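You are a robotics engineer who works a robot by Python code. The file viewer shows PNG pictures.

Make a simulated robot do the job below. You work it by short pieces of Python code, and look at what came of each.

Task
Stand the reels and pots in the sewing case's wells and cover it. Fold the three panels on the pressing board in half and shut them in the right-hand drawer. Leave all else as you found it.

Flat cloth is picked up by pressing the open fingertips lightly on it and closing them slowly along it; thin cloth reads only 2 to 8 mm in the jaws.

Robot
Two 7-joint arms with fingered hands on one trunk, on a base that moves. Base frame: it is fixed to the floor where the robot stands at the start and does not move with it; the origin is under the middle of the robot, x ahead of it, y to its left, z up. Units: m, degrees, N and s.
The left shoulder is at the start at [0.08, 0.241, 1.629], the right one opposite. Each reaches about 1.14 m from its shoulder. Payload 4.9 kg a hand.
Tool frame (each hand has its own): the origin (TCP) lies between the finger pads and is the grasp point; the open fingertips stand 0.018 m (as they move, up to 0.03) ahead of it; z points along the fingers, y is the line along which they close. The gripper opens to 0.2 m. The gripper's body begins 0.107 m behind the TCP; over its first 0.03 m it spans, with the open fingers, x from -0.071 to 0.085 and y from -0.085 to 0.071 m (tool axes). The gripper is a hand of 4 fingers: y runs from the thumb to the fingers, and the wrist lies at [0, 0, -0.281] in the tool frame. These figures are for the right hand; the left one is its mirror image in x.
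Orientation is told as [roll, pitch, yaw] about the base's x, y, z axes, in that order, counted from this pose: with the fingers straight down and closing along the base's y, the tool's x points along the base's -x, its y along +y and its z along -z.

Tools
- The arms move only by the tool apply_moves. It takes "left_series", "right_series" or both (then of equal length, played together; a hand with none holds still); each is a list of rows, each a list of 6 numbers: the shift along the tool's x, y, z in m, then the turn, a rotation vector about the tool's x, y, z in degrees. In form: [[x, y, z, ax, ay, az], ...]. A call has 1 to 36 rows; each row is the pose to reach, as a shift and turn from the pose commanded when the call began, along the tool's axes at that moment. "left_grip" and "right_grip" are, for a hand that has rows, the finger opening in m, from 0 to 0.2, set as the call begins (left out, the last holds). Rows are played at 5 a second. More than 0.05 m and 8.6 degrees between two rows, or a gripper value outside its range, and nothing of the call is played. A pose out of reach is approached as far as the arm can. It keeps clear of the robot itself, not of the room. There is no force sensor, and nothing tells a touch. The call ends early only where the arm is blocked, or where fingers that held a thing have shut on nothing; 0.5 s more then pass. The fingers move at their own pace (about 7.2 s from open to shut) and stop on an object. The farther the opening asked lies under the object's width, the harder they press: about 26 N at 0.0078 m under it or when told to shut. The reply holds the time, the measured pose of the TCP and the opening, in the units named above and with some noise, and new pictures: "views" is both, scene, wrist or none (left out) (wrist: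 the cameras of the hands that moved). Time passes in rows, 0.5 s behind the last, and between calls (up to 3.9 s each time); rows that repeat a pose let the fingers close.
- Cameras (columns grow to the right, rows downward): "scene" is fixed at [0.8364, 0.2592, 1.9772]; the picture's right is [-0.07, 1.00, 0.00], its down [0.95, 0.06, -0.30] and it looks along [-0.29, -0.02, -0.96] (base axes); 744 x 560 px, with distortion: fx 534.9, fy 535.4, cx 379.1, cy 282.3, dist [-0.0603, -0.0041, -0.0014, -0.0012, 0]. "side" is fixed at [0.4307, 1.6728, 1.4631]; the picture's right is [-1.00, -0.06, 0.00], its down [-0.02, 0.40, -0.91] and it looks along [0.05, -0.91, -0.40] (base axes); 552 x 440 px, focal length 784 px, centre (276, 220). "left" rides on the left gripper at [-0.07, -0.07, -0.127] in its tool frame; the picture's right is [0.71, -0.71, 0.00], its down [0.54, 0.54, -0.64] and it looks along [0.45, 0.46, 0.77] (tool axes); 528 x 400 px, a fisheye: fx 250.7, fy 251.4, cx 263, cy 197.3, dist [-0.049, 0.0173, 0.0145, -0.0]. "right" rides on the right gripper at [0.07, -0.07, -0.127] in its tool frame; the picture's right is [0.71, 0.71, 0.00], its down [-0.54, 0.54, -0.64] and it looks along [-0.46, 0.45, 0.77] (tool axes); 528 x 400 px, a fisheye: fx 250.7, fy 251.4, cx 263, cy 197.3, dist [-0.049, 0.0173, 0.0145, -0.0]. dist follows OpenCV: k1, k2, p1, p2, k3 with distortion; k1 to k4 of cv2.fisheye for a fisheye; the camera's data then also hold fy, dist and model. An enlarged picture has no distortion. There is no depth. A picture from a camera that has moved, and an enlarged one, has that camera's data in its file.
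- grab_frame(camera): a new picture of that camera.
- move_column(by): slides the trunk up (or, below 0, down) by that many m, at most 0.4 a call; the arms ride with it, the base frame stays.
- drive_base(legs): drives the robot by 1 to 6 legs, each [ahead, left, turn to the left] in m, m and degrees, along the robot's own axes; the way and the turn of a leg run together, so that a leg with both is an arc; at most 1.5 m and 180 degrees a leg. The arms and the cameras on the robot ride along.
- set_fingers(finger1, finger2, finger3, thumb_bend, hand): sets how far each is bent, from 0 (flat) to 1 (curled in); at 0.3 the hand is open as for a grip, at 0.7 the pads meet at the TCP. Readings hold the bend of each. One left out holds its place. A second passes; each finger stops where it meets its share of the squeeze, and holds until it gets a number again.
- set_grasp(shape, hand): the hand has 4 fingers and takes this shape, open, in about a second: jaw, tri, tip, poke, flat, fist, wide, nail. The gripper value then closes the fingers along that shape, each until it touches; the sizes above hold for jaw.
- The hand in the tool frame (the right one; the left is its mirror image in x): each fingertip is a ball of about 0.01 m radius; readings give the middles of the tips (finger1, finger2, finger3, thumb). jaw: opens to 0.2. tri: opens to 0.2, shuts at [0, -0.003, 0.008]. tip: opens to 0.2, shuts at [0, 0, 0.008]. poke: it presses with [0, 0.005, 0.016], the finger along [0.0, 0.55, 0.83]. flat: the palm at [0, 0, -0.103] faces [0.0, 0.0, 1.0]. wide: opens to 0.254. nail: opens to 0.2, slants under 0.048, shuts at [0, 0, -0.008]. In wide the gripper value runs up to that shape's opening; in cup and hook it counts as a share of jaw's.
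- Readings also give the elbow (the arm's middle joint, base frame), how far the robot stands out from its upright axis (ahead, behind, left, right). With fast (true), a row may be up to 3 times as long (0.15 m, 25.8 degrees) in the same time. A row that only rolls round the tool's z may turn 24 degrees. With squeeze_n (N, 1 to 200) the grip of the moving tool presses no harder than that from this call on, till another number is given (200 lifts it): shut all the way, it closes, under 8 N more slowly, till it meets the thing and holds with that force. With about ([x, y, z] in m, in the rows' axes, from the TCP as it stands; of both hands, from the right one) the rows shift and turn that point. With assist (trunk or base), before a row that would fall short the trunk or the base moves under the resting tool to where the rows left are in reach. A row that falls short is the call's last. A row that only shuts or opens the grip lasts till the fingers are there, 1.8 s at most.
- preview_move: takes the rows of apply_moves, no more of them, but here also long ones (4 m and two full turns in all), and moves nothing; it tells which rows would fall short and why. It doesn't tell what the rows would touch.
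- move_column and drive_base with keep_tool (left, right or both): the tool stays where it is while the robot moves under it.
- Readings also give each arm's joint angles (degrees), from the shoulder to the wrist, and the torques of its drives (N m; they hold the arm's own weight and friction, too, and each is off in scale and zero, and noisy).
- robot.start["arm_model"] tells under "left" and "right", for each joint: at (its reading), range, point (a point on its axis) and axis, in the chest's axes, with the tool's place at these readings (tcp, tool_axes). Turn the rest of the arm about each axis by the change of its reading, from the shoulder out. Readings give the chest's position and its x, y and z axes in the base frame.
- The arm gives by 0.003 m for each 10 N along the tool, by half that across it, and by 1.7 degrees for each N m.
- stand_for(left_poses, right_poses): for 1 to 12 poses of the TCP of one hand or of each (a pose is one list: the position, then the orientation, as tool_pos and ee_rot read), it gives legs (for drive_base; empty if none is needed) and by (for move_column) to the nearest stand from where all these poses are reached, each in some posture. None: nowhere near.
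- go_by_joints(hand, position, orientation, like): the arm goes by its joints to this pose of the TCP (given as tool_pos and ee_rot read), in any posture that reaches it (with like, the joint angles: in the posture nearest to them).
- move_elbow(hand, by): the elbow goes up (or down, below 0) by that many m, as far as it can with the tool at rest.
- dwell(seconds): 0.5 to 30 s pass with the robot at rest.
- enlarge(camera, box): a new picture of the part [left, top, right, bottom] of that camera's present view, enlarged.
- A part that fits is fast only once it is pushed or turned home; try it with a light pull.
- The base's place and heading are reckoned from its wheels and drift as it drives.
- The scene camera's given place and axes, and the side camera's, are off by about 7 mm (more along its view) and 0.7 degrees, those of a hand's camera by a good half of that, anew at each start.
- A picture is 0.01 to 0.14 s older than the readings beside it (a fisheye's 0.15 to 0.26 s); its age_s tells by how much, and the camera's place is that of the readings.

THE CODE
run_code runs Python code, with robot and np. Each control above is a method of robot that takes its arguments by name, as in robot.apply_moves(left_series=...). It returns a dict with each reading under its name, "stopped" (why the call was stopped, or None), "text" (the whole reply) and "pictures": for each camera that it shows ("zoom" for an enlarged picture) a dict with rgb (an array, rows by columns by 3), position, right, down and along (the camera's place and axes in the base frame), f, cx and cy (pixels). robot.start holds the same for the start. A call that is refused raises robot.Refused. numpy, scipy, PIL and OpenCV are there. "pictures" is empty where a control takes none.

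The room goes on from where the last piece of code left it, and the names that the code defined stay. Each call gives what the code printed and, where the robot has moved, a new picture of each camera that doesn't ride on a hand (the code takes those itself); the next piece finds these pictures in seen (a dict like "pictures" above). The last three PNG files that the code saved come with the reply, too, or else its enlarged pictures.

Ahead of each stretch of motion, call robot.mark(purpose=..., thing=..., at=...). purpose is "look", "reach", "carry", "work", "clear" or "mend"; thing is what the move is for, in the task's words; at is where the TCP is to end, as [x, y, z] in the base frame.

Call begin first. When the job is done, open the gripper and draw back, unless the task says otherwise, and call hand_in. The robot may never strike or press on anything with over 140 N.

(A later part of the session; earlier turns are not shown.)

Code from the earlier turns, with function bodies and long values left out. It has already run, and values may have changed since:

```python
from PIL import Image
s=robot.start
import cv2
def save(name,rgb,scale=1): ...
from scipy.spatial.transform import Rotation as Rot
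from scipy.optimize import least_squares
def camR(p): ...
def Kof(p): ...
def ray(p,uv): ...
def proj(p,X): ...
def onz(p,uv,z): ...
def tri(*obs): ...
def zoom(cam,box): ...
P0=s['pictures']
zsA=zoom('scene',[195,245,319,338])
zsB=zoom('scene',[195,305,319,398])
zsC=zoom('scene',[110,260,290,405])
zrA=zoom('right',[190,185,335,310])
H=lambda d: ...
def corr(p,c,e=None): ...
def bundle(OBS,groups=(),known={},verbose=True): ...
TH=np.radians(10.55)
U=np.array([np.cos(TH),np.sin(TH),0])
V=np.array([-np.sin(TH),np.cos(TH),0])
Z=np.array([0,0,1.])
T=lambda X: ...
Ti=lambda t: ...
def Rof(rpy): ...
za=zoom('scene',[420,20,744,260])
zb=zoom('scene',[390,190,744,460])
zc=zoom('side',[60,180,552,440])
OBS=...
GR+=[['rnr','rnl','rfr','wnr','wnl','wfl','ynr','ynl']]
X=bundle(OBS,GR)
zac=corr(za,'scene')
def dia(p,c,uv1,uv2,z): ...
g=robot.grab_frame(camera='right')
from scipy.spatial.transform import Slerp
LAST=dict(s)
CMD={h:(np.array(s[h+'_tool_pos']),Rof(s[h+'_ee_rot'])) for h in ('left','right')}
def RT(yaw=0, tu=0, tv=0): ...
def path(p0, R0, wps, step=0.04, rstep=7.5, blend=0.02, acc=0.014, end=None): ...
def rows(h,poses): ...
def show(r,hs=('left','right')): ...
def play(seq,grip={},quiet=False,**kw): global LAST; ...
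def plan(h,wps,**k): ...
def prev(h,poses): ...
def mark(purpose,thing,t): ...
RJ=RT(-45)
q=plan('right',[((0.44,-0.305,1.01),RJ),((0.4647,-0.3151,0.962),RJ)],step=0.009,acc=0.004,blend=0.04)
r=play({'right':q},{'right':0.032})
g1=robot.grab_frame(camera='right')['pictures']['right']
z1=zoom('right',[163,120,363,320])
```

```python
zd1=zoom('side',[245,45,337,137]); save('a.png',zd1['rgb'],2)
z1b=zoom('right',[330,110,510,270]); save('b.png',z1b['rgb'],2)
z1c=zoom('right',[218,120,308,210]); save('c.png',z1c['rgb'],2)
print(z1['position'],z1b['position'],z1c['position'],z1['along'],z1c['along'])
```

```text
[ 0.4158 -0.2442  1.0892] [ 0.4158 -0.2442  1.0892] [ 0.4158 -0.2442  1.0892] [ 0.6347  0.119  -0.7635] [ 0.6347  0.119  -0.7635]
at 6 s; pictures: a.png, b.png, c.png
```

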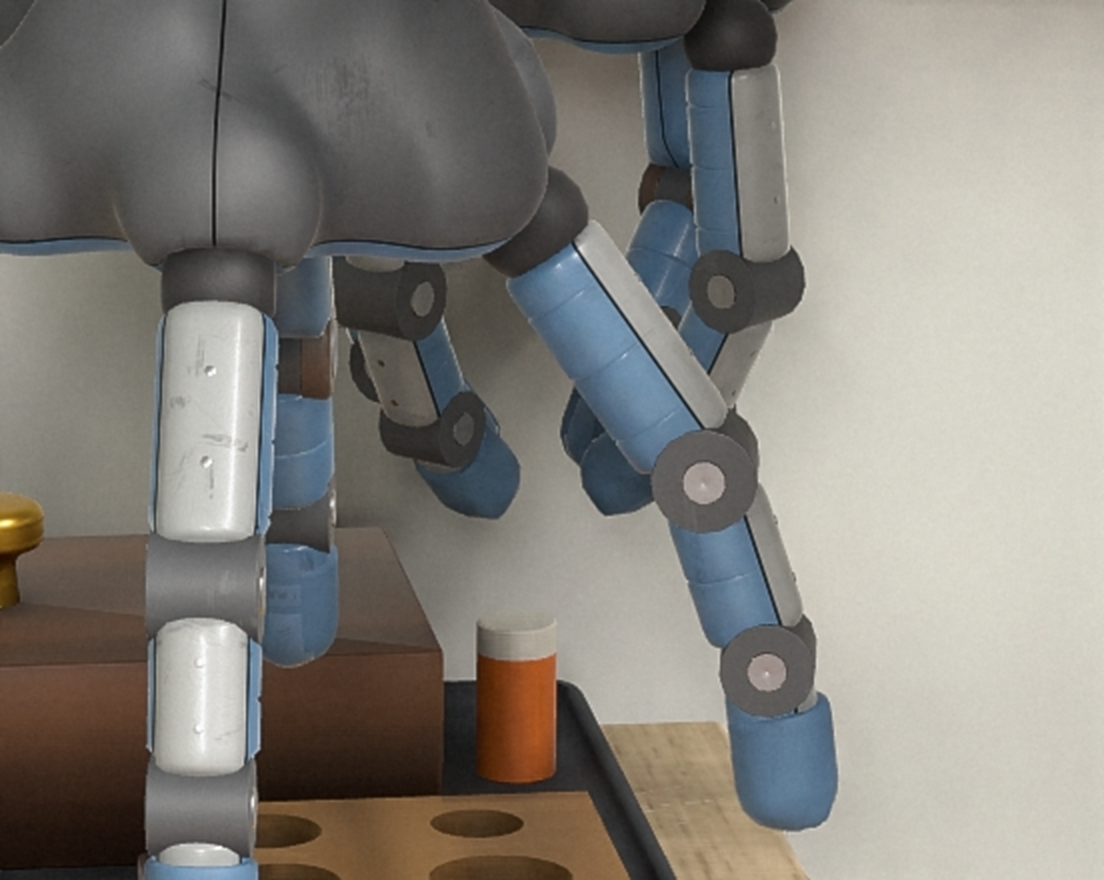

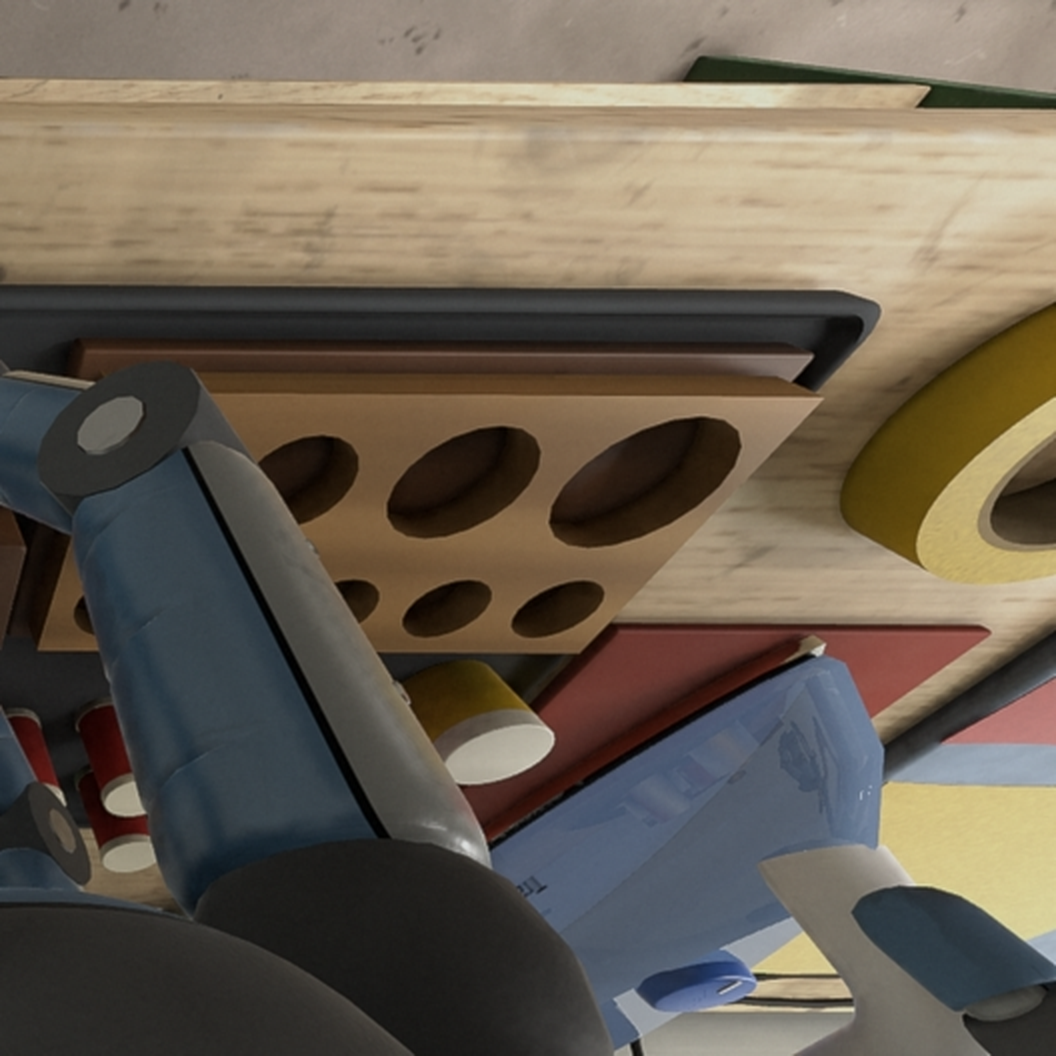

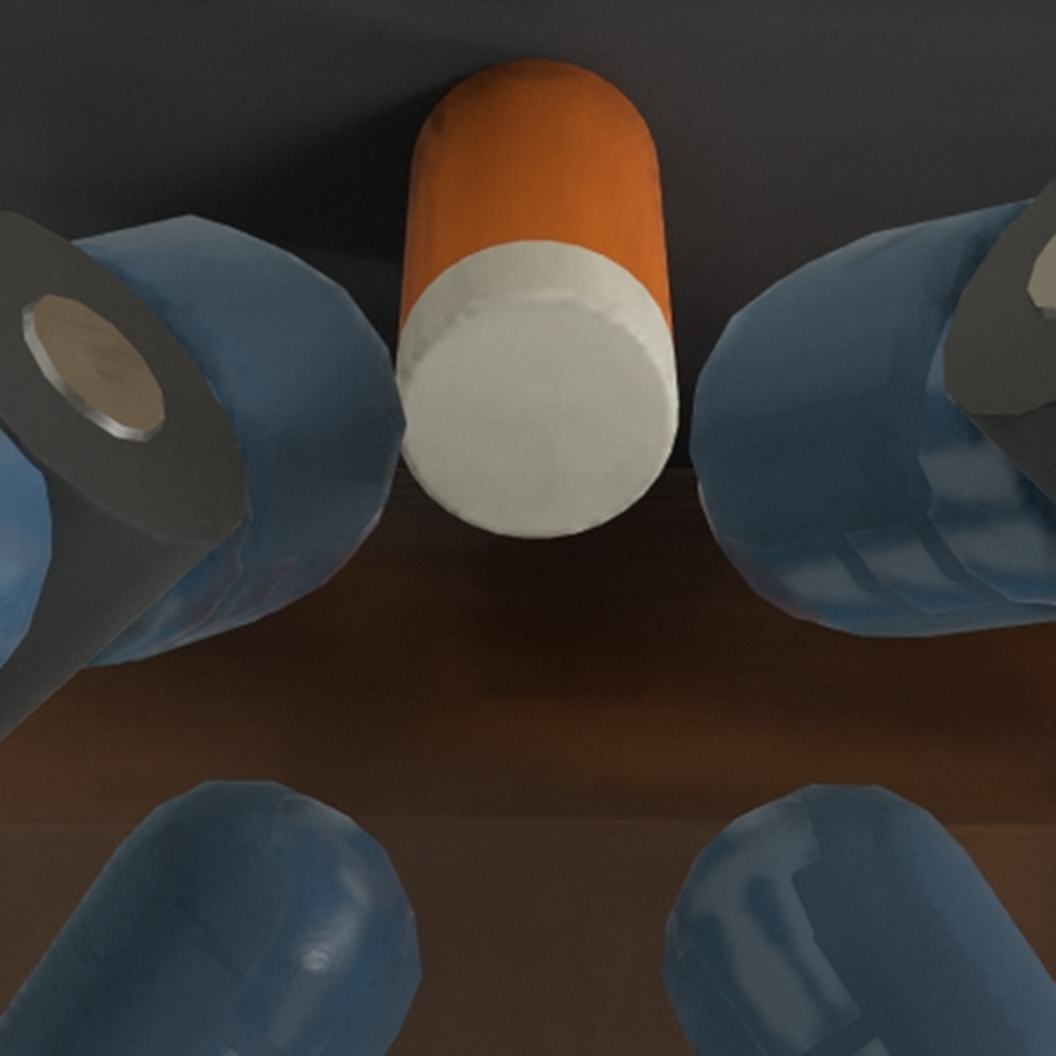

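```python
from scipy.ndimage import map_coordinates, gaussian_filter
def edgefit(p,c,t,r,ang=(0,360),rng=0.0015,freer=False,n=72,draw=None,sign=None,it=2,chan=None):
    # horizontal circle, centre t (table frame); angle 0 = +u, 90 = +v
    q=corr(p,c); im=gaussian_filter(p['rgb'].astype(float),(0.8,0.8,0)); t=np.array(t,float)
    if chan is not None: im=chan(im)[...,None]
    A=np.radians(np.concatenate([np.linspace(a,b,max(6,int(n*(b-a)/360)),endpoint=False) for a,b in (ang if isinstance(ang,list) else [ang])]))
    for k in range(it):
        ds=np.linspace(-rng,rng,61); pts=[];w=[]
        for a in A:
            d=np.array([np.cos(a),np.sin(a),0]); L=t+np.outer(r+ds,d); uv=proj(q,L@np.array([U,V,Z]))
            if uv.min()<2 or uv[:,0].max()>im.shape[1]-2 or uv[:,1].max()>im.shape[0]-2: continue
            I=np.stack([map_coordinates(im[...,j],[uv[:,1]-.5,uv[:,0]-.5],order=1) for j in range(im.shape[2])],1)
            G=np.gradient(gaussian_filter(I,(1.5,0)),axis=0); m=np.linalg.norm(G,axis=1) if sign is None else sign*G.sum(1)
            i=np.argmax(m)
            if i<2 or i>58: continue
            sel=np.abs(np.arange(61)-i)<=12; mm=np.clip(m-0.6*m[i],0,None)*sel
            pts.append(t+(r+(mm@ds)/mm.sum())*d); w.append(m[i])
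        pts=np.array(pts)
        f=lambda x:(np.hypot(pts[:,0]-x[0],pts[:,1]-x[1])-(x[2] if freer else r))/0.00015
        so=least_squares(f,[t[0],t[1],r],loss='cauchy',x_scale=1e-3); t[:2]=so.x[:2]
        if freer: r=so.x[2]
        rng=max(rng*0.6,0.0008)
    inl=np.abs(so.fun)<2
    if draw is not None: draw.append((proj(q,pts@np.array([U,V,Z])),inl))
    return t,r,tuple(proj(q,Ti(t))),(int(inl.sum()),len(A))
def overlay(name,p,draw,sc_=2):
    im=cv2.resize(p['rgb'].astype(np.uint8),None,fx=sc_,fy=sc_,interpolation=cv2.INTER_CUBIC)
    for uv,inl in draw:
        for a,b in zip(np.atleast_2d(uv),inl): cv2.circle(im,(int(a[0]*sc_),int(a[1]*sc_)),1,(0,255,0) if b else (255,0,255),-1)
    Image.fromarray(im).save(name)
RW=dict(V1=0.01165,V2=0.0176,V3=0.0211,V4=0.0245,**{f'W{i}':0.0141 for i in range(1,6)})
OBS+=[('right',z1,H(dict(Cnl=(873,362),Cnr=(268,360),K=(560,778),Cfr=(366,903),Bfr=(891,516)))),
('right',z1b,H(dict(V3=(463,482),V4=(645,482),W4=(446,609),W5=(558,609),Bnl=(823,399),Bfl=(579,653),Y=(499,754)))),
('right',z1c,H(dict(O=(539,413))))]
GR[2]=['Cnr','Cnl','Cfr']
X=bundle(OBS,GR,verbose=False)
for c,p,d in OBS:
    dr=[]
    for n in list(d):
        if n in RW and c!='side':
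            t,r_,uv,k=edgefit(p,c,T(onz(corr(p,c),d[n],X[n][2])),RW[n],freer=True,draw=dr,sign=+1,rng=0.0012)
            print(c,n,t,round(r_,5),k,np.round(np.array(uv)-d[n],1))
            if k[0]>40: d[n]=uv
    if p is zsA: overlay('a.png',p,dr)
    if p is zrA: overlay('b.png',p,dr)
X=bundle(OBS,GR)
for n in X: print(n,T(X[n]))
```

```text
scene V1 [ 0.4928 -0.2005  0.8939] 0.01152 (72, 72) [0.  0.2]
scene V2 [ 0.4928 -0.1576  0.8939] 0.01746 (72, 72) [0.1 0.2]
scene V3 [ 0.4928 -0.1057  0.8939] 0.02091 (71, 72) [ 0.  -0.1]
code14:18: RuntimeWarning: invalid value encountered in scalar divide
  pts.append(t+(r+(mm@ds)/mm.sum())*d); w.append(m[i])
Traceback (most recent call last):
  File "code14", line 42, in <module>
    t,r_,uv,k=edgefit(p,c,T(onz(corr(p,c),d[n],X[n][2])),RW[n],freer=True,draw=dr,sign=+1,rng=0.0012)
              ~~~~~~~^^^^^^^^^^^^^^^^^^^^^^^^^^^^^^^^^^^^^^^^^^^^^^^^^^^^^^^^^^^^^^^^^^^^^^^^^^^^^^^^
  File "code14", line 21, in edgefit
    so=least_squares(f,[t[0],t[1],r],loss='cauchy',x_scale=1e-3); t[:2]=so.x[:2]
ValueError: Residuals are not finite in the initial point.
at 6 s; pictures: none, as the robot has not moved
```

```python
def edgefit(p,c,t,r,ang=(0,360),rng=0.0015,freer=False,n=72,draw=None,sign=None,it=2,chan=None,thr=0.15):
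    q=corr(p,c); im=gaussian_filter(p['rgb'].astype(float),(0.8,0.8,0)); t=np.array(t,float)
    if chan is not None: im=chan(im)[...,None]
    A=np.radians(np.concatenate([np.linspace(a,b,max(6,int(n*(b-a)/360)),endpoint=False) for a,b in (ang if isinstance(ang,list) else [ang])]))
    for k in range(it):
        ds=np.linspace(-rng,rng,61); pts=[]
        for a in A:
            d=np.array([np.cos(a),np.sin(a),0]); L=t+np.outer(r+ds,d); uv=proj(q,L@np.array([U,V,Z]))
            if uv.min()<2 or uv[:,0].max()>im.shape[1]-2 or uv[:,1].max()>im.shape[0]-2: continue
            I=np.stack([map_coordinates(im[...,j],[uv[:,1]-.5,uv[:,0]-.5],order=1) for j in range(im.shape[2])],1)
            G=np.gradient(gaussian_filter(I,(1.5,0)),axis=0); m=np.linalg.norm(G,axis=1) if sign is None else sign*G.sum(1)
            i=np.argmax(m)
            if i<2 or i>58 or m[i]<thr: continue
            sel=np.abs(np.arange(61)-i)<=12; mm=np.clip(m-0.6*m[i],0,None)*sel
            pts.append(t+(r+(mm@ds)/mm.sum())*d)
        if len(pts)<4: return t,r,tuple(proj(q,Ti(t))),(0,len(A))
        pts=np.array(pts)
        f=lambda x:(np.hypot(pts[:,0]-x[0],pts[:,1]-x[1])-(x[2] if freer else r))/0.00015
        so=least_squares(f,[t[0],t[1],r],loss='cauchy',x_scale=1e-3); t[:2]=so.x[:2]
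        if freer: r=so.x[2]
        rng=max(rng*0.6,0.0008)
    inl=np.abs(so.fun)<2
    if draw is not None: draw.append((proj(q,pts@np.array([U,V,Z])),inl))
    return t,r,tuple(proj(q,Ti(t))),(int(inl.sum()),len(A))
for c,p,d in OBS:
    dr=[]
    for n in list(d):
        if n in RW and c!='side':
            t,r_,uv,k=edgefit(p,c,T(onz(corr(p,c),d[n],X[n][2])),RW[n],freer=True,draw=dr,sign=+1,rng=0.0012)
            print(c,n,t,round(r_,5),k,np.round(np.array(uv)-d[n],1))
            if k[0]>40: d[n]=uv
    if p is zsA: overlay('a.png',p,dr)
X=bundle(OBS,GR)
for n in X: print(n,T(X[n]))
```

```text
scene V1 [ 0.4928 -0.2005  0.8939] 0.01152 (72, 72) [-0. -0.]
scene V2 [ 0.4928 -0.1576  0.8939] 0.01746 (72, 72) [-0.  0.]
scene V3 [ 0.4928 -0.1057  0.8939] 0.02091 (71, 72) [-0.  0.]
scene V4 [ 0.4927 -0.0489  0.8938] 0.02433 (57, 72) [ 0.6 -0.5]
scene W1 [ 0.5456 -0.2004  0.8939] 0.014 (71, 72) [-0.   0.1]
scene W2 [ 0.5456 -0.1605  0.8939] 0.01399 (72, 72) [0.2 0.2]
scene W3 [ 0.5456 -0.1205  0.8939] 0.01399 (71, 72) [ 0.2 -0.2]
scene W4 [ 0.5455 -0.0806  0.8939] 0.01399 (72, 72) [-0.2  0. ]
scene W5 [ 0.5455 -0.0408  0.894 ] 0.01397 (51, 72) [ 0.  -0.3]
right V1 [ 0.4932 -0.2004  0.8939] 0.01146 (72, 72) [0.1 0.5]
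right V2 [ 0.4932 -0.1574  0.8939] 0.01743 (70, 72) [0.3 0.8]
right V3 [ 0.4932 -0.1055  0.8939] 0.02091 (70, 72) [0.1 1.4]
right V4 [ 0.4931 -0.0484  0.8938] 0.02439 (70, 72) [-0.2  1.5]
right W1 [ 0.5461 -0.2001  0.8939] 0.01392 (70, 72) [-0.2  0.7]
right W2 [ 0.5462 -0.1602  0.8939] 0.01397 (70, 72) [0.1 0.6]
right W3 [ 0.5461 -0.1202  0.8939] 0.01392 (65, 72) [0.4 0.6]
right W4 [ 0.5461 -0.0802  0.8939] 0.01393 (66, 72) [0.1 0.6]
right W5 [ 0.546  -0.0403  0.894 ] 0.01395 (69, 72) [0.4 0.2]
left W5 [ 0.5447 -0.0402  0.894 ] 0.01365 (66, 72) [-0.2  1.5]
left W4 [ 0.5447 -0.08    0.8939] 0.01374 (65, 72) [-0.7  1.9]
left W3 [ 0.5448 -0.1198  0.8939] 0.01382 (70, 72) [-1.3  2.5]
left W2 [ 0.5448 -0.1596  0.8939] 0.0139 (71, 72) [-1.7  4. ]
left V3 [ 0.4918 -0.1053  0.8939] 0.02085 (64, 72) [-1.6  3.1]
left V2 [ 0.4918 -0.157   0.8939] 0.01737 (70, 72) [-1.8  4. ]
left V1 [ 0.4919 -0.1999  0.8939] 0.01145 (71, 72) [-1.4  3. ]
right V3 [ 0.4935 -0.1058  0.8939] 0.02089 (67, 72) [-0.7  1.8]
right V4 [ 0.4934 -0.0487  0.8938] 0.02442 (65, 72) [-1.8  2.2]
right W4 [ 0.5464 -0.0804  0.8939] 0.01394 (55, 72) [0.3 0.3]
right W5 [ 0.5464 -0.0404  0.894 ] 0.01391 (49, 72) [-0.4  0.6]
rms 0.8776744414090178
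scene [ 0.0035 -0.0029  0.0003] [-0.0159  0.1312  0.1785]
side [-0.0038  0.0031  0.0066] [-0.2285  0.0091 -0.2134]
left [-0.0027 -0.0022  0.0005] [-0.2926  0.4    -0.3511]
right [-0.0017  0.0023 -0.0021] [ 0.499   0.3517 -0.3087]
B [ 0.6734 -0.105   0.8996]
Bfl [ 0.5693 -0.0172  0.8933]
Bfr [ 0.5685 -0.2233  0.8934]
Bnl [ 0.4632 -0.0182  0.8933]
Bnr [ 0.4632 -0.2236  0.8934]
Cfr [ 0.7124 -0.3651  0.9232]
Cnl [ 0.4964 -0.2499  0.9231]
Cnr [ 0.497  -0.3664  0.9231]
K [ 0.6044 -0.3076  0.9467]
O [ 0.468  -0.3159  0.9108]
R1 [ 0.6426 -0.2116  0.9134]
R2 [ 0.6351 -0.1725  0.9134]
R3 [ 0.681  -0.1611  0.9134]
R4 [ 0.6139 -0.0824  0.9133]
R5 [ 0.6687 -0.0491  0.9134]
V1 [ 0.4939 -0.2006  0.8934]
V2 [ 0.4938 -0.1578  0.8934]
V3 [ 0.4937 -0.106   0.8935]
V4 [ 0.4937 -0.0488  0.8934]
W1 [ 0.5468 -0.2005  0.8934]
W2 [ 0.5466 -0.1602  0.8934]
W3 [ 0.5465 -0.1204  0.8934]
W4 [ 0.5465 -0.0806  0.8935]
W5 [ 0.5464 -0.0408  0.8935]
Y [ 0.616  -0.0289  0.9054]
pfl [0.8816 0.8142 0.868 ]
pnl [0.4194 0.8146 0.868 ]
pnr [0.4198 0.221  0.8692]
rfr [0.6451 0.2207 0.8724]
rnl [0.4436 0.4708 0.8726]
rnr [0.4379 0.2253 0.8724]
tnl [0.4011 0.855  0.8593]
wfl [0.7559 0.7149 0.8725]
wnl [0.4751 0.728  0.8725]
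wnr [0.468  0.487  0.8725]
yfl [0.8904 0.4676 0.8729]
yfr [0.8847 0.2203 0.8742]
ynl [0.6826 0.4716 0.8725]
ynr [0.6758 0.225  0.8725]
at 6 s; pictures: a.png
```

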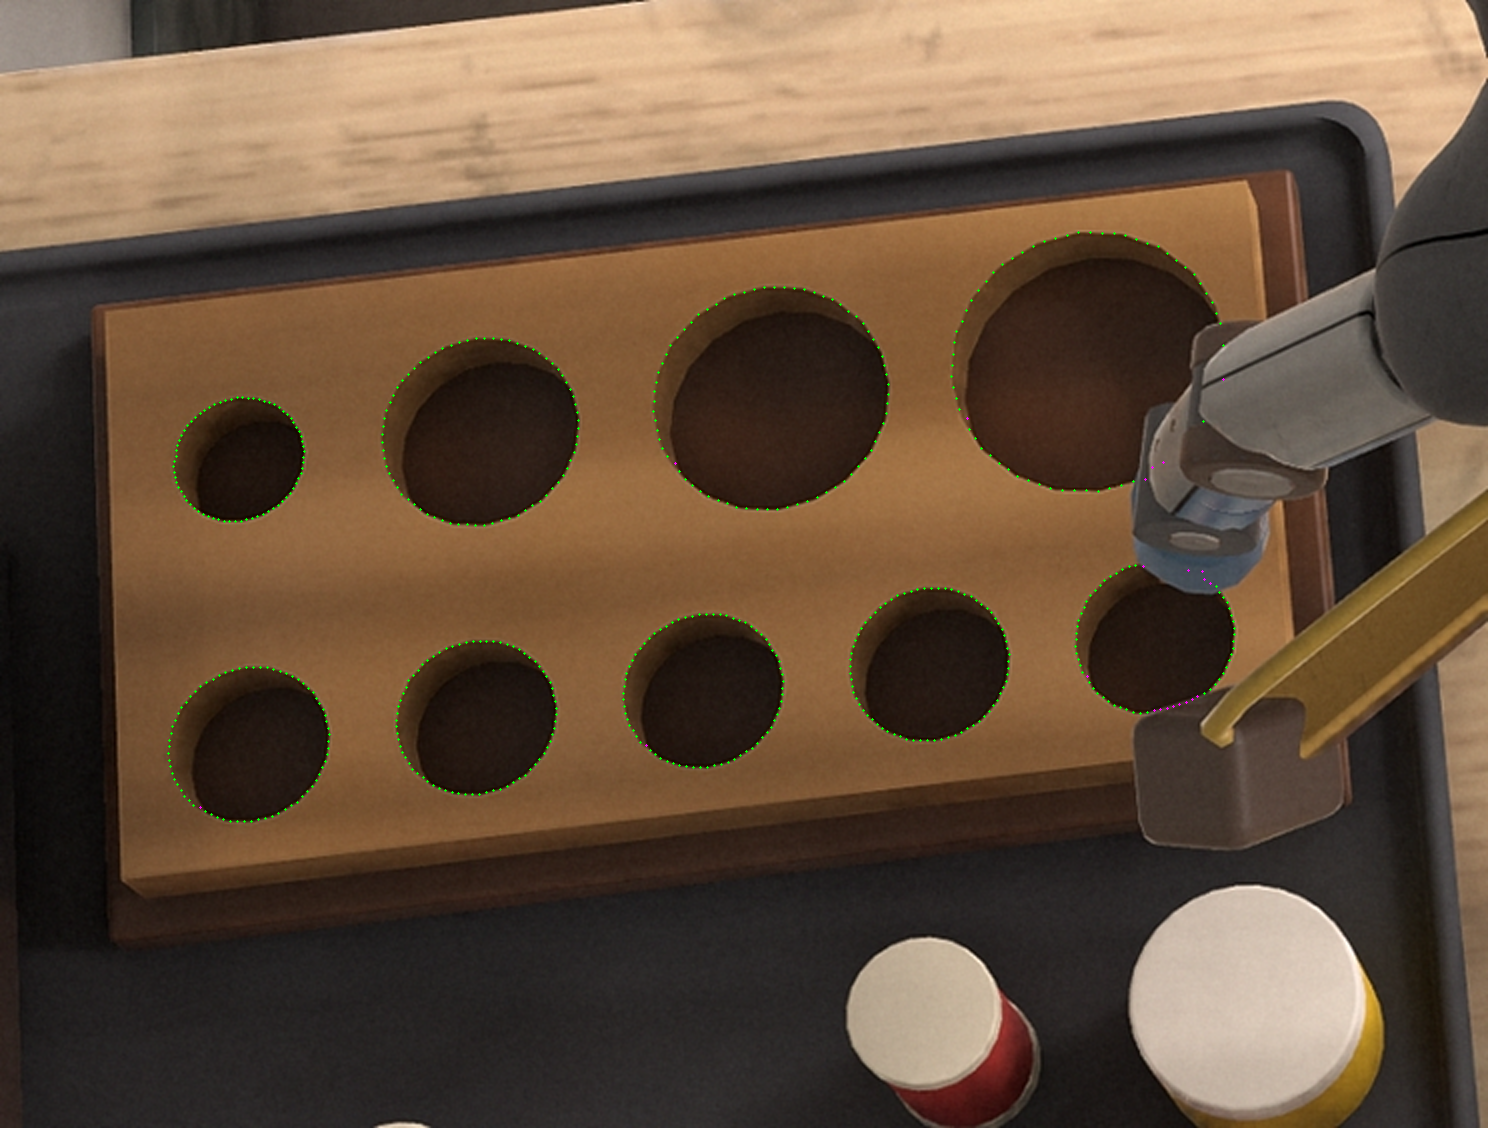

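```python
def tips(r,h): return np.array(r[h+'_tool_pos'])+np.array(r[h+'_fingertips'])@Rof(r[h+'_ee_rot']).T
def ballring(q,c,rad=0.01,n=40):
    d=c-q['position']; d/=np.linalg.norm(d); a=np.cross(d,[0.3,0.5,0.81]); a/=np.linalg.norm(a); b=np.cross(d,a)
    A=np.linspace(0,2*np.pi,n,endpoint=False); return proj(q,c+rad*(np.outer(np.cos(A),a)+np.outer(np.sin(A),b)))
def balls(name,p,c,pts,sc_=2,extra=[]):
    q=corr(p,c); overlay(name,p,[(ballring(q,x),[1]*40) for x in pts]+extra,sc_)
R1st=LAST
balls('a.png',z1,'right',tips(LAST,'right'))
balls('b.png',zd1,'side',list(tips(LAST,'right'))+list(tips(LAST,'left')))
balls('c.png',P0['right'],'right',tips(s,'right'))
```

```text
at 6 s; pictures: a.png, b.png, c.png
```

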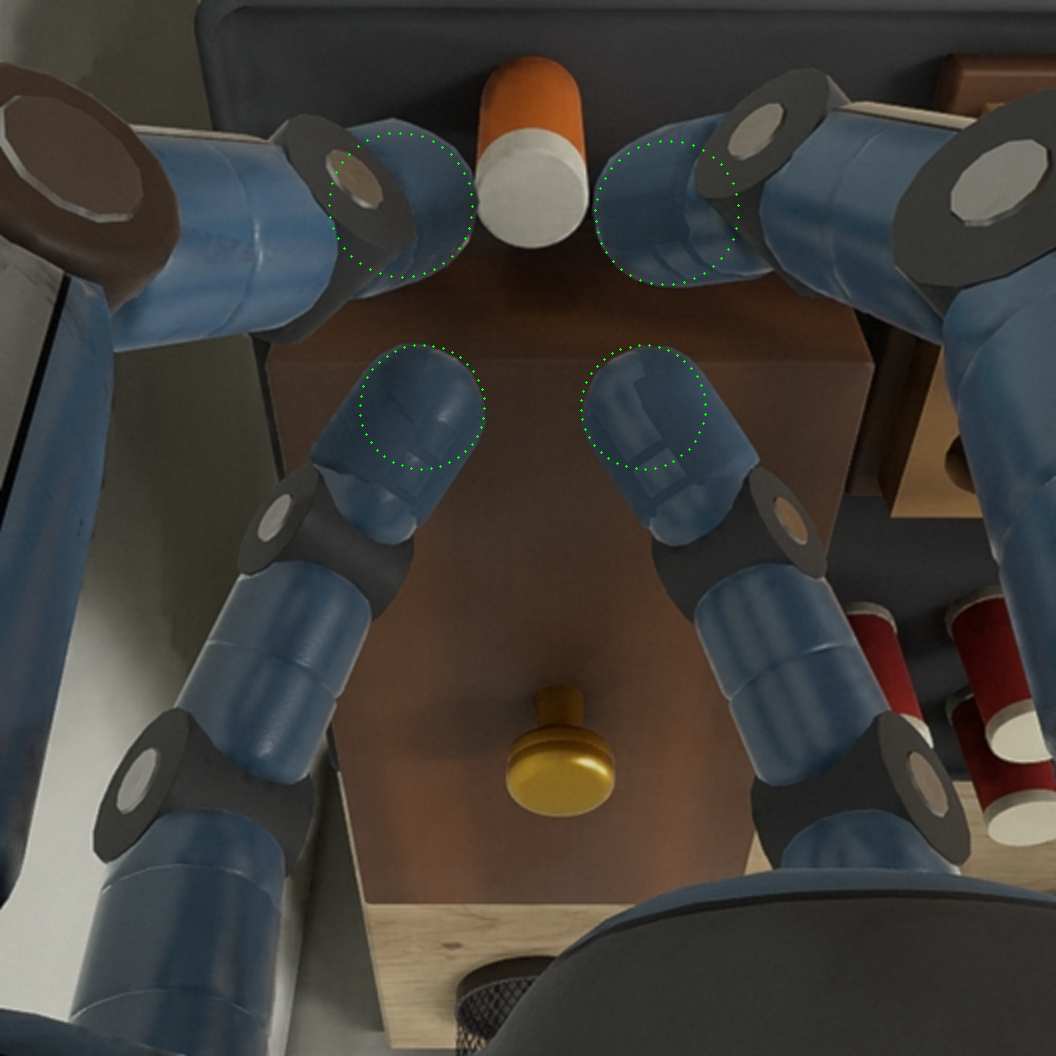

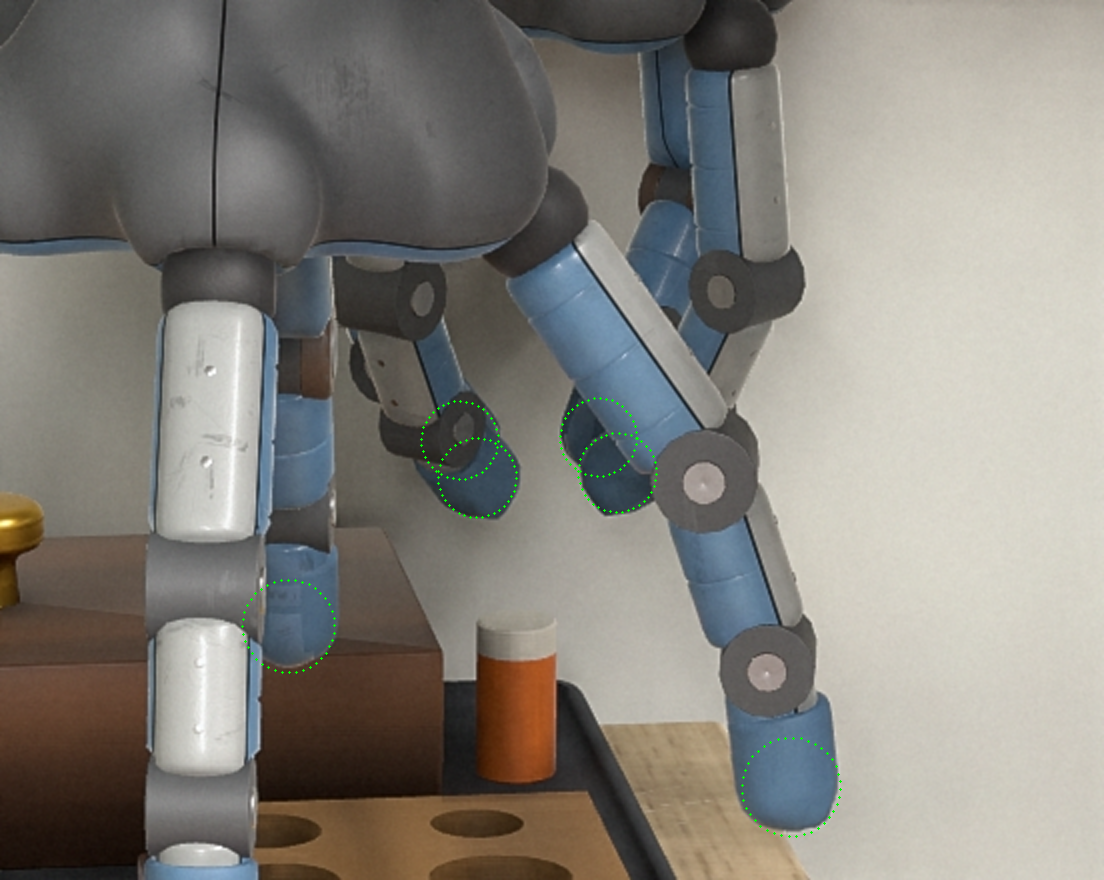

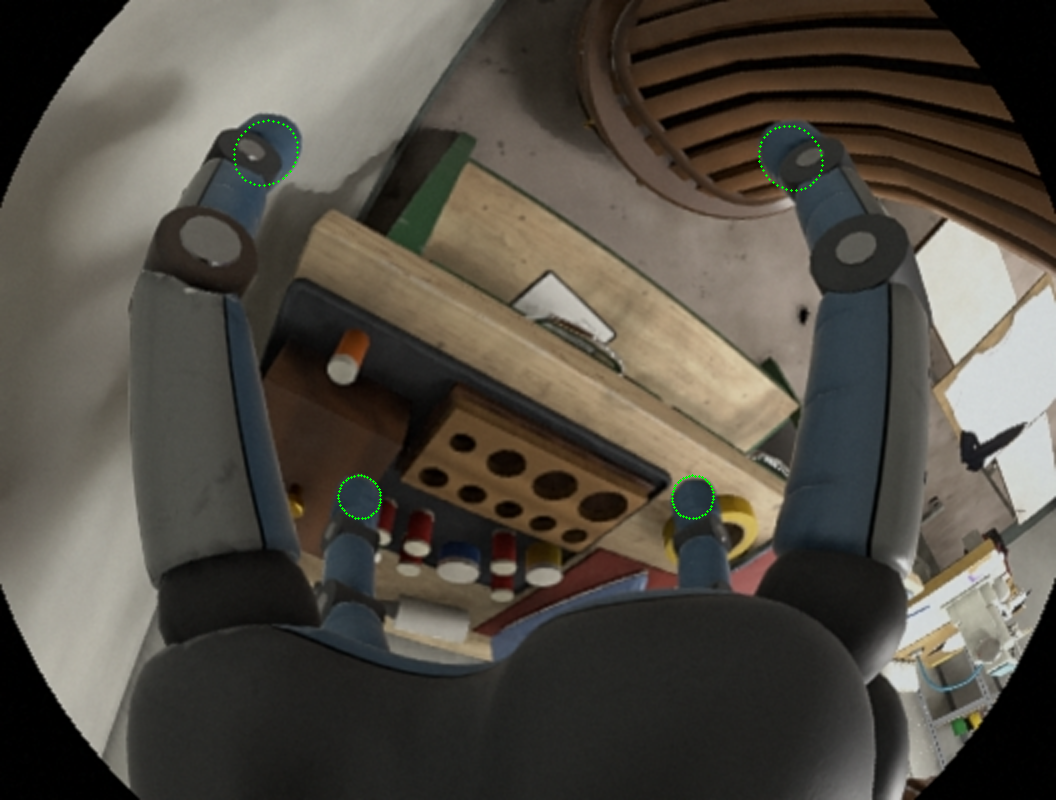

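```python
KN={}
def anchor(p,c,pts,tag,off=(0,0)):
    q=corr(p,c); d={}
    for i,x in enumerate(pts): d[f'{tag}{i}']=tuple(proj(q,x)+np.array(off)); KN[f'{tag}{i}']=(x,0.0004)
    OBS.append((c,p,d))
anchor(z1,'right',tips(LAST,'right'),'fa',(0.5,-0.5)); anchor(zd1,'side',tips(LAST,'right'),'fa',(0,0.5))
def sync(h,g=0.8):
    CMD[h]=(CMD[h][0]+g*(np.array(LAST[h+'_tool_pos'])-CMD[h][0]),CMD[h][1])
def fingers(h,**k):
    global LAST
    LAST=robot.set_fingers(hand=h,**k); print(LAST['time_s'],LAST['stopped'],LAST[h+'_bend'],LAST[h+'_fingertips'],LAST[h+'_grip_width']); return LAST
sync('right')
RO=RT(0,tv=-20); print(T(RO[:,2]))
tO=np.array([0.468,-0.3159,0.902])-0.008*T(RO[:,2])
mark('reach','orange pot',tO)
q=plan('right',[(tO+[0,0,0.038],RO)])
r=play({'right':q},squeeze_n=8)
fingers('right',finger1=0.0,finger3=0.0)
print([T(x) for x in tips(LAST,'right')])
z2=zoom('right',[183,100,343,260]); balls('a.png',z2,'right',tips(LAST,'right'))
zd2=zoom('side',[215,45,337,157]); save('b.png',zd2['rgb'],2)
```

```text
[ 0.342   0.     -0.9397]
t 8.6 stopped None
  right T [ 0.4648 -0.3159  0.9474] err mm [-0.5 -0.  -0.1] deg [ 0.  0. -0.] grip 0.0328 elbowT [-0.044 -0.255  1.187] q [-9.4, -15.3, 7.6, 114.4, 4.9, -79.2, -98.2]
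9.9 None [0.56, 0.64, 0.56, 0.63] [[0.0428, 0.0, 0.0139], [-0.0002, 0.0253, 0.0083], [-0.0427, 0.0003, 0.0123], [-0.0001, -0.0267, 0.0083]] 0.0357
[array([ 0.4296, -0.3154,  0.9198]), array([ 0.4682, -0.2902,  0.9398]), array([ 0.5094, -0.3153,  0.9505]), array([ 0.468 , -0.3422,  0.9397])]
at 10 s; pictures: scene, side, a.png, b.png
```

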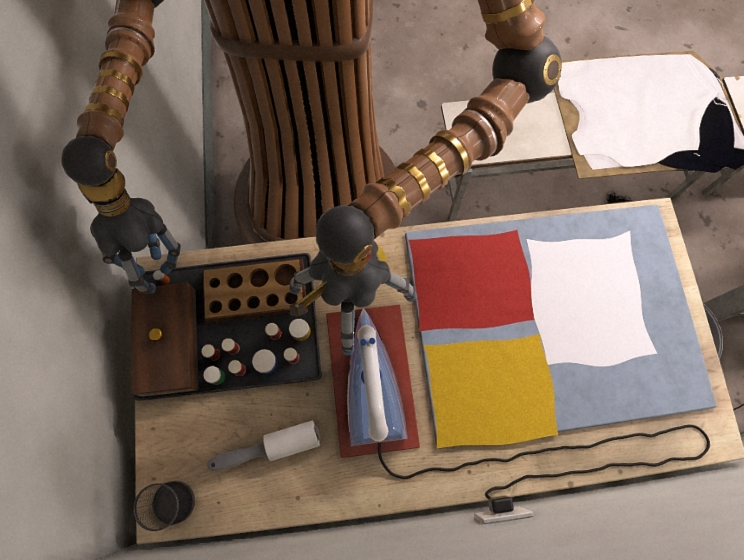

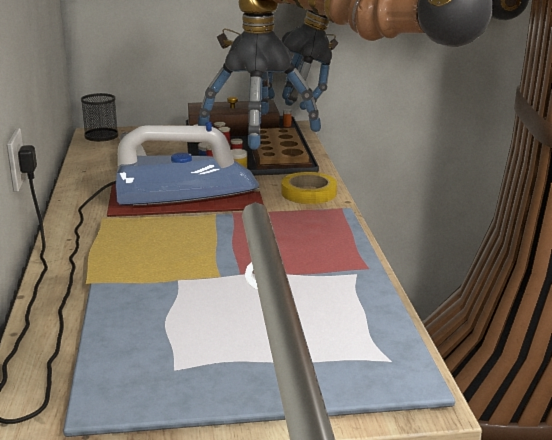

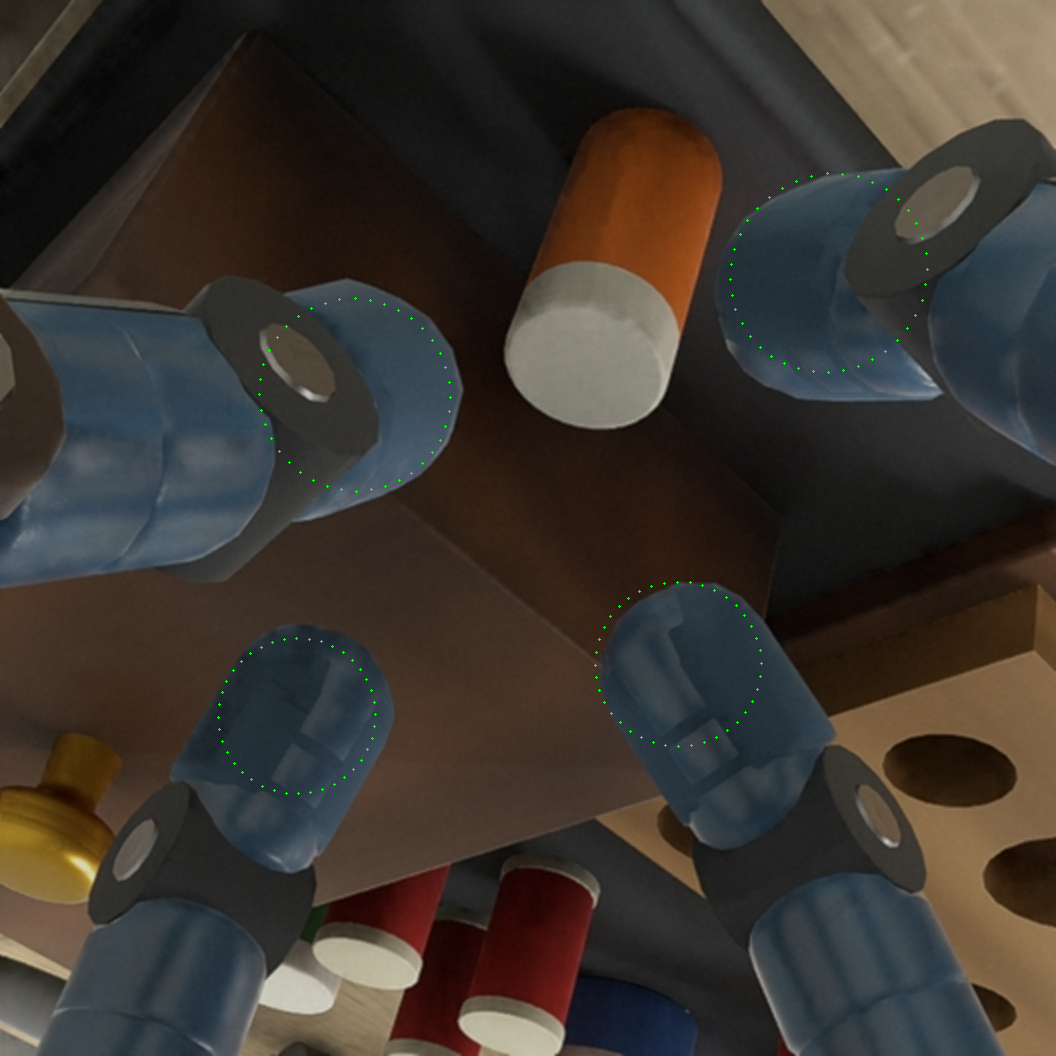

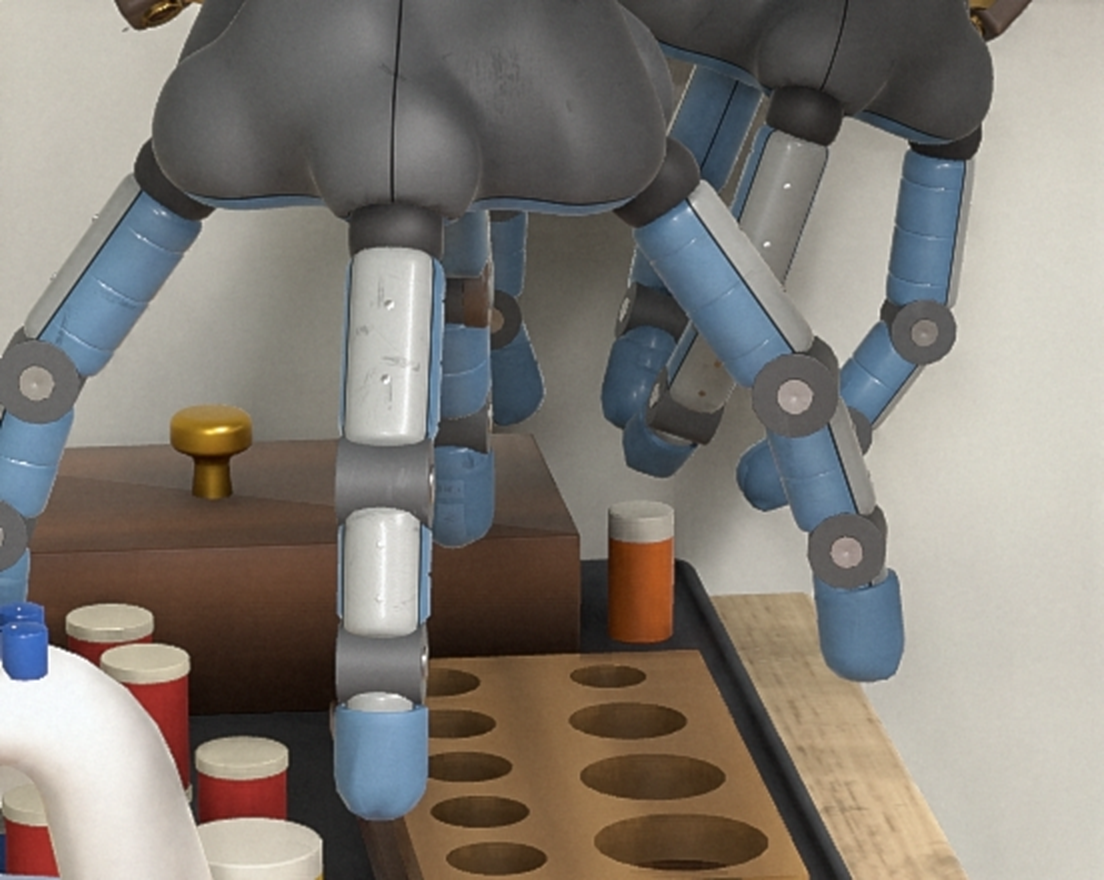

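```python
print(proj(corr(z2,'right'),X['O'])*2, T(onz(corr(z2,'right'),(590/2,368/2),X['O'][2])))
fingers('right',finger1=0.62,finger3=0.3)
RO=RT(0,tv=-25)
tO=np.array([0.468,-0.3155,0.902])-0.008*T(RO[:,2])
q=plan('right',[(tO,RO)],step=0.002,rstep=0.5)
print(len(q))
r=play({'right':q})
print(r['right_bend'],[T(x) for x in tips(LAST,'right')])
z3=zoom('right',[203,100,343,240]); balls('a.png',z3,'right',tips(LAST,'right'))
zd3=zoom('side',[235,60,327,152]); save('b.png',zd3['rgb'],2)
```

```text
[586.2996 368.1416] [ 0.4676 -0.3157  0.9108]
11.2 None [0.62, 0.64, 0.47, 0.63] [[0.0296, -0.0004, 0.0077], [-0.0002, 0.0253, 0.0083], [-0.0631, 0.0008, 0.0149], [-0.0001, -0.0267, 0.0083]] 0.025
20
t 15.5 stopped None
  right T [ 0.4648 -0.3151  0.909 ] err mm [ 0.1  0.4 -0.3] deg [ 0.2 -0.1 -0.2] grip 0.025 elbowT [-0.067 -0.255  1.192] q [-9.3, -18.3, 7.5, 110.0, 6.3, -67.0, -98.8]
[0.62, 0.64, 0.3, 0.63] [array([ 0.4412, -0.3154,  0.8895]), array([ 0.4685, -0.2898,  0.9016]), array([ 0.567 , -0.315 ,  0.9486]), array([ 0.4683, -0.3418,  0.9014])]
at 16 s; pictures: scene, side, a.png, b.png
```

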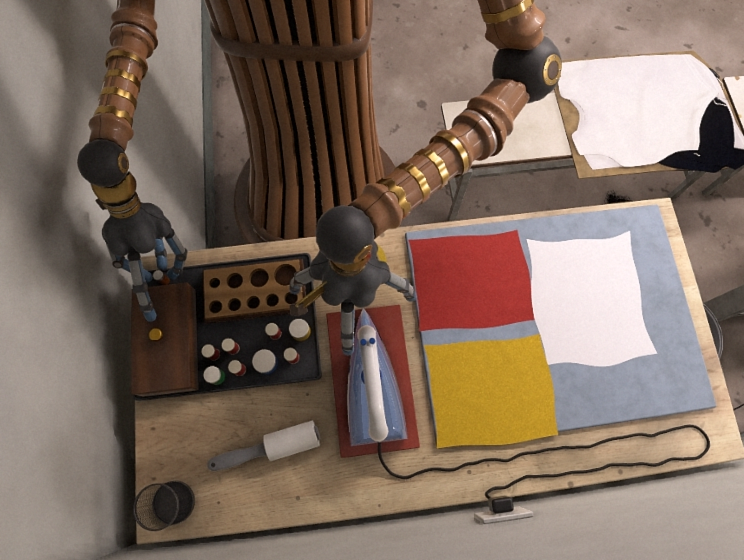

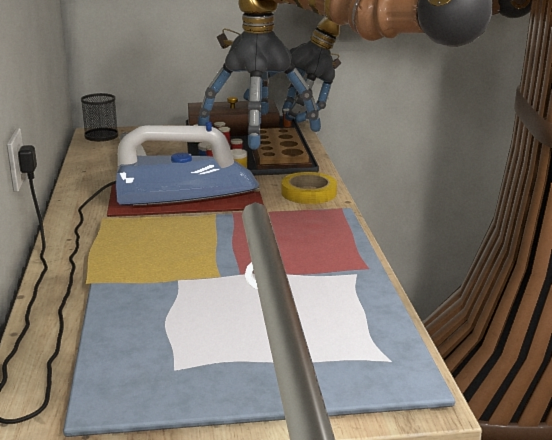

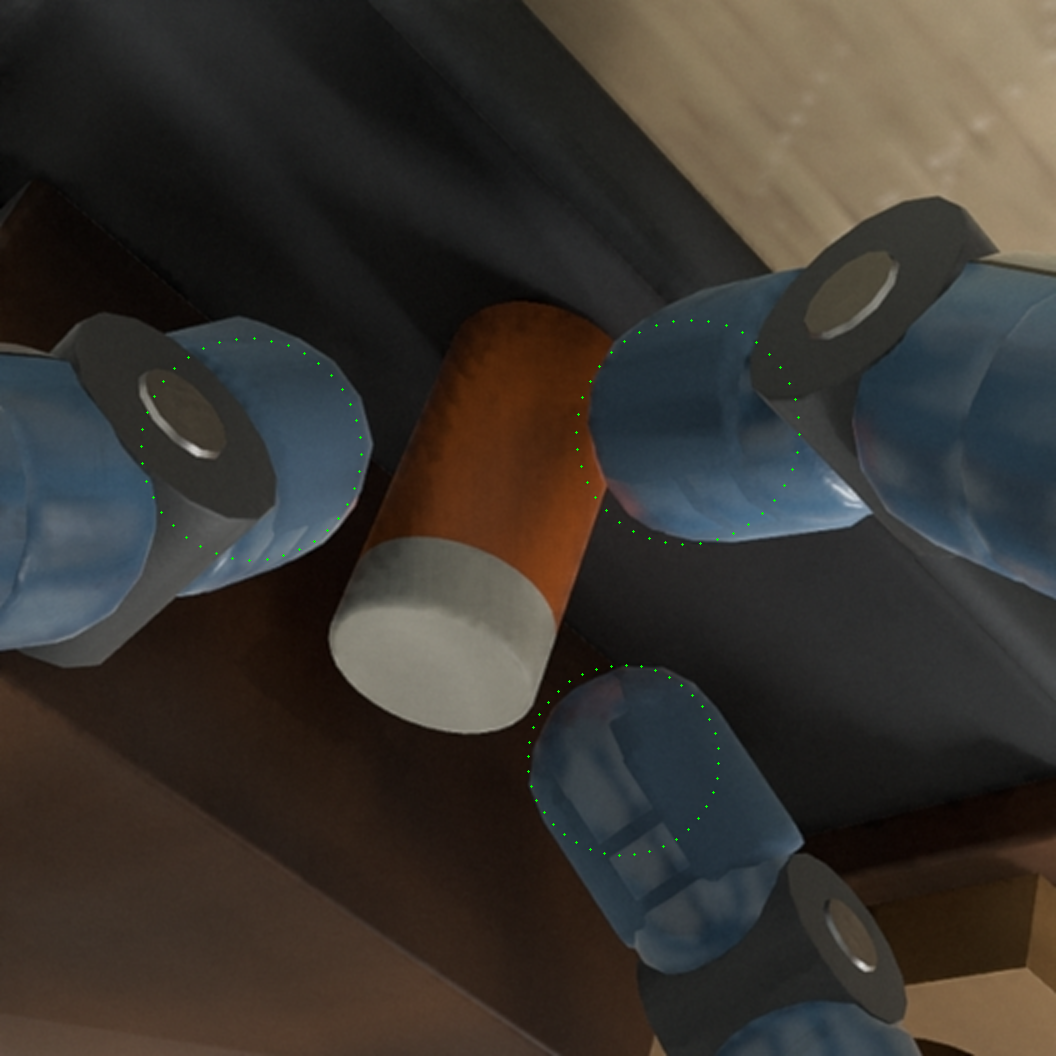

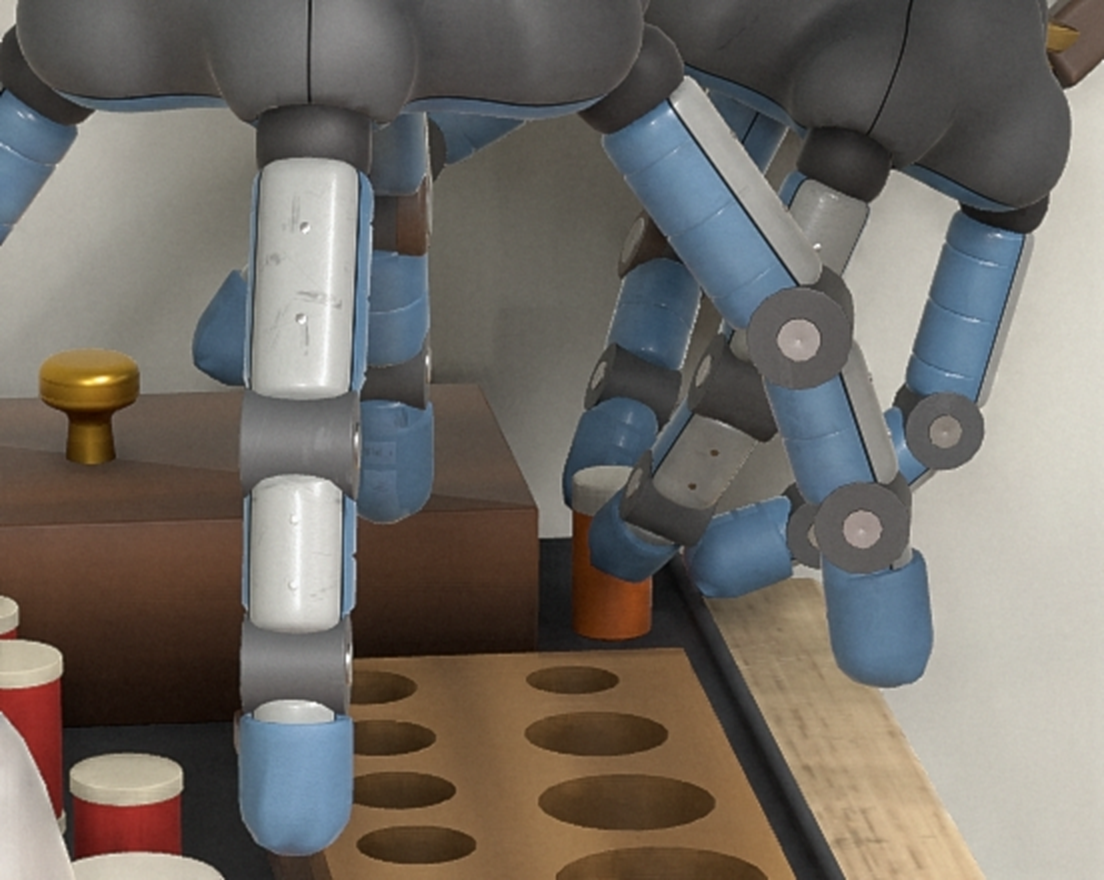

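```python
fingers('right',finger2=0.7,thumb_bend=0.7)
print([T(x) for x in tips(LAST,'right')])
z4=zoom('right',[203,100,343,240]); balls('a.png',z4,'right',tips(LAST,'right'))
zd4=zoom('side',[235,60,327,152]); save('b.png',zd4['rgb'],2)
```

```text
16.8 None [0.62, 0.65, 0.3, 0.68] [[0.0296, -0.0004, 0.0077], [-0.0003, 0.0225, 0.0086], [-0.1094, 0.0005, 0.0075], [0.0001, -0.016, 0.0088]] 0.0191
[array([ 0.4414, -0.3156,  0.8903]), array([ 0.4689, -0.2928,  0.9023]), array([ 0.5671, -0.3153,  0.9497]), array([ 0.4685, -0.3313,  0.9018])]
at 17 s; pictures: scene, side, a.png, b.png
```

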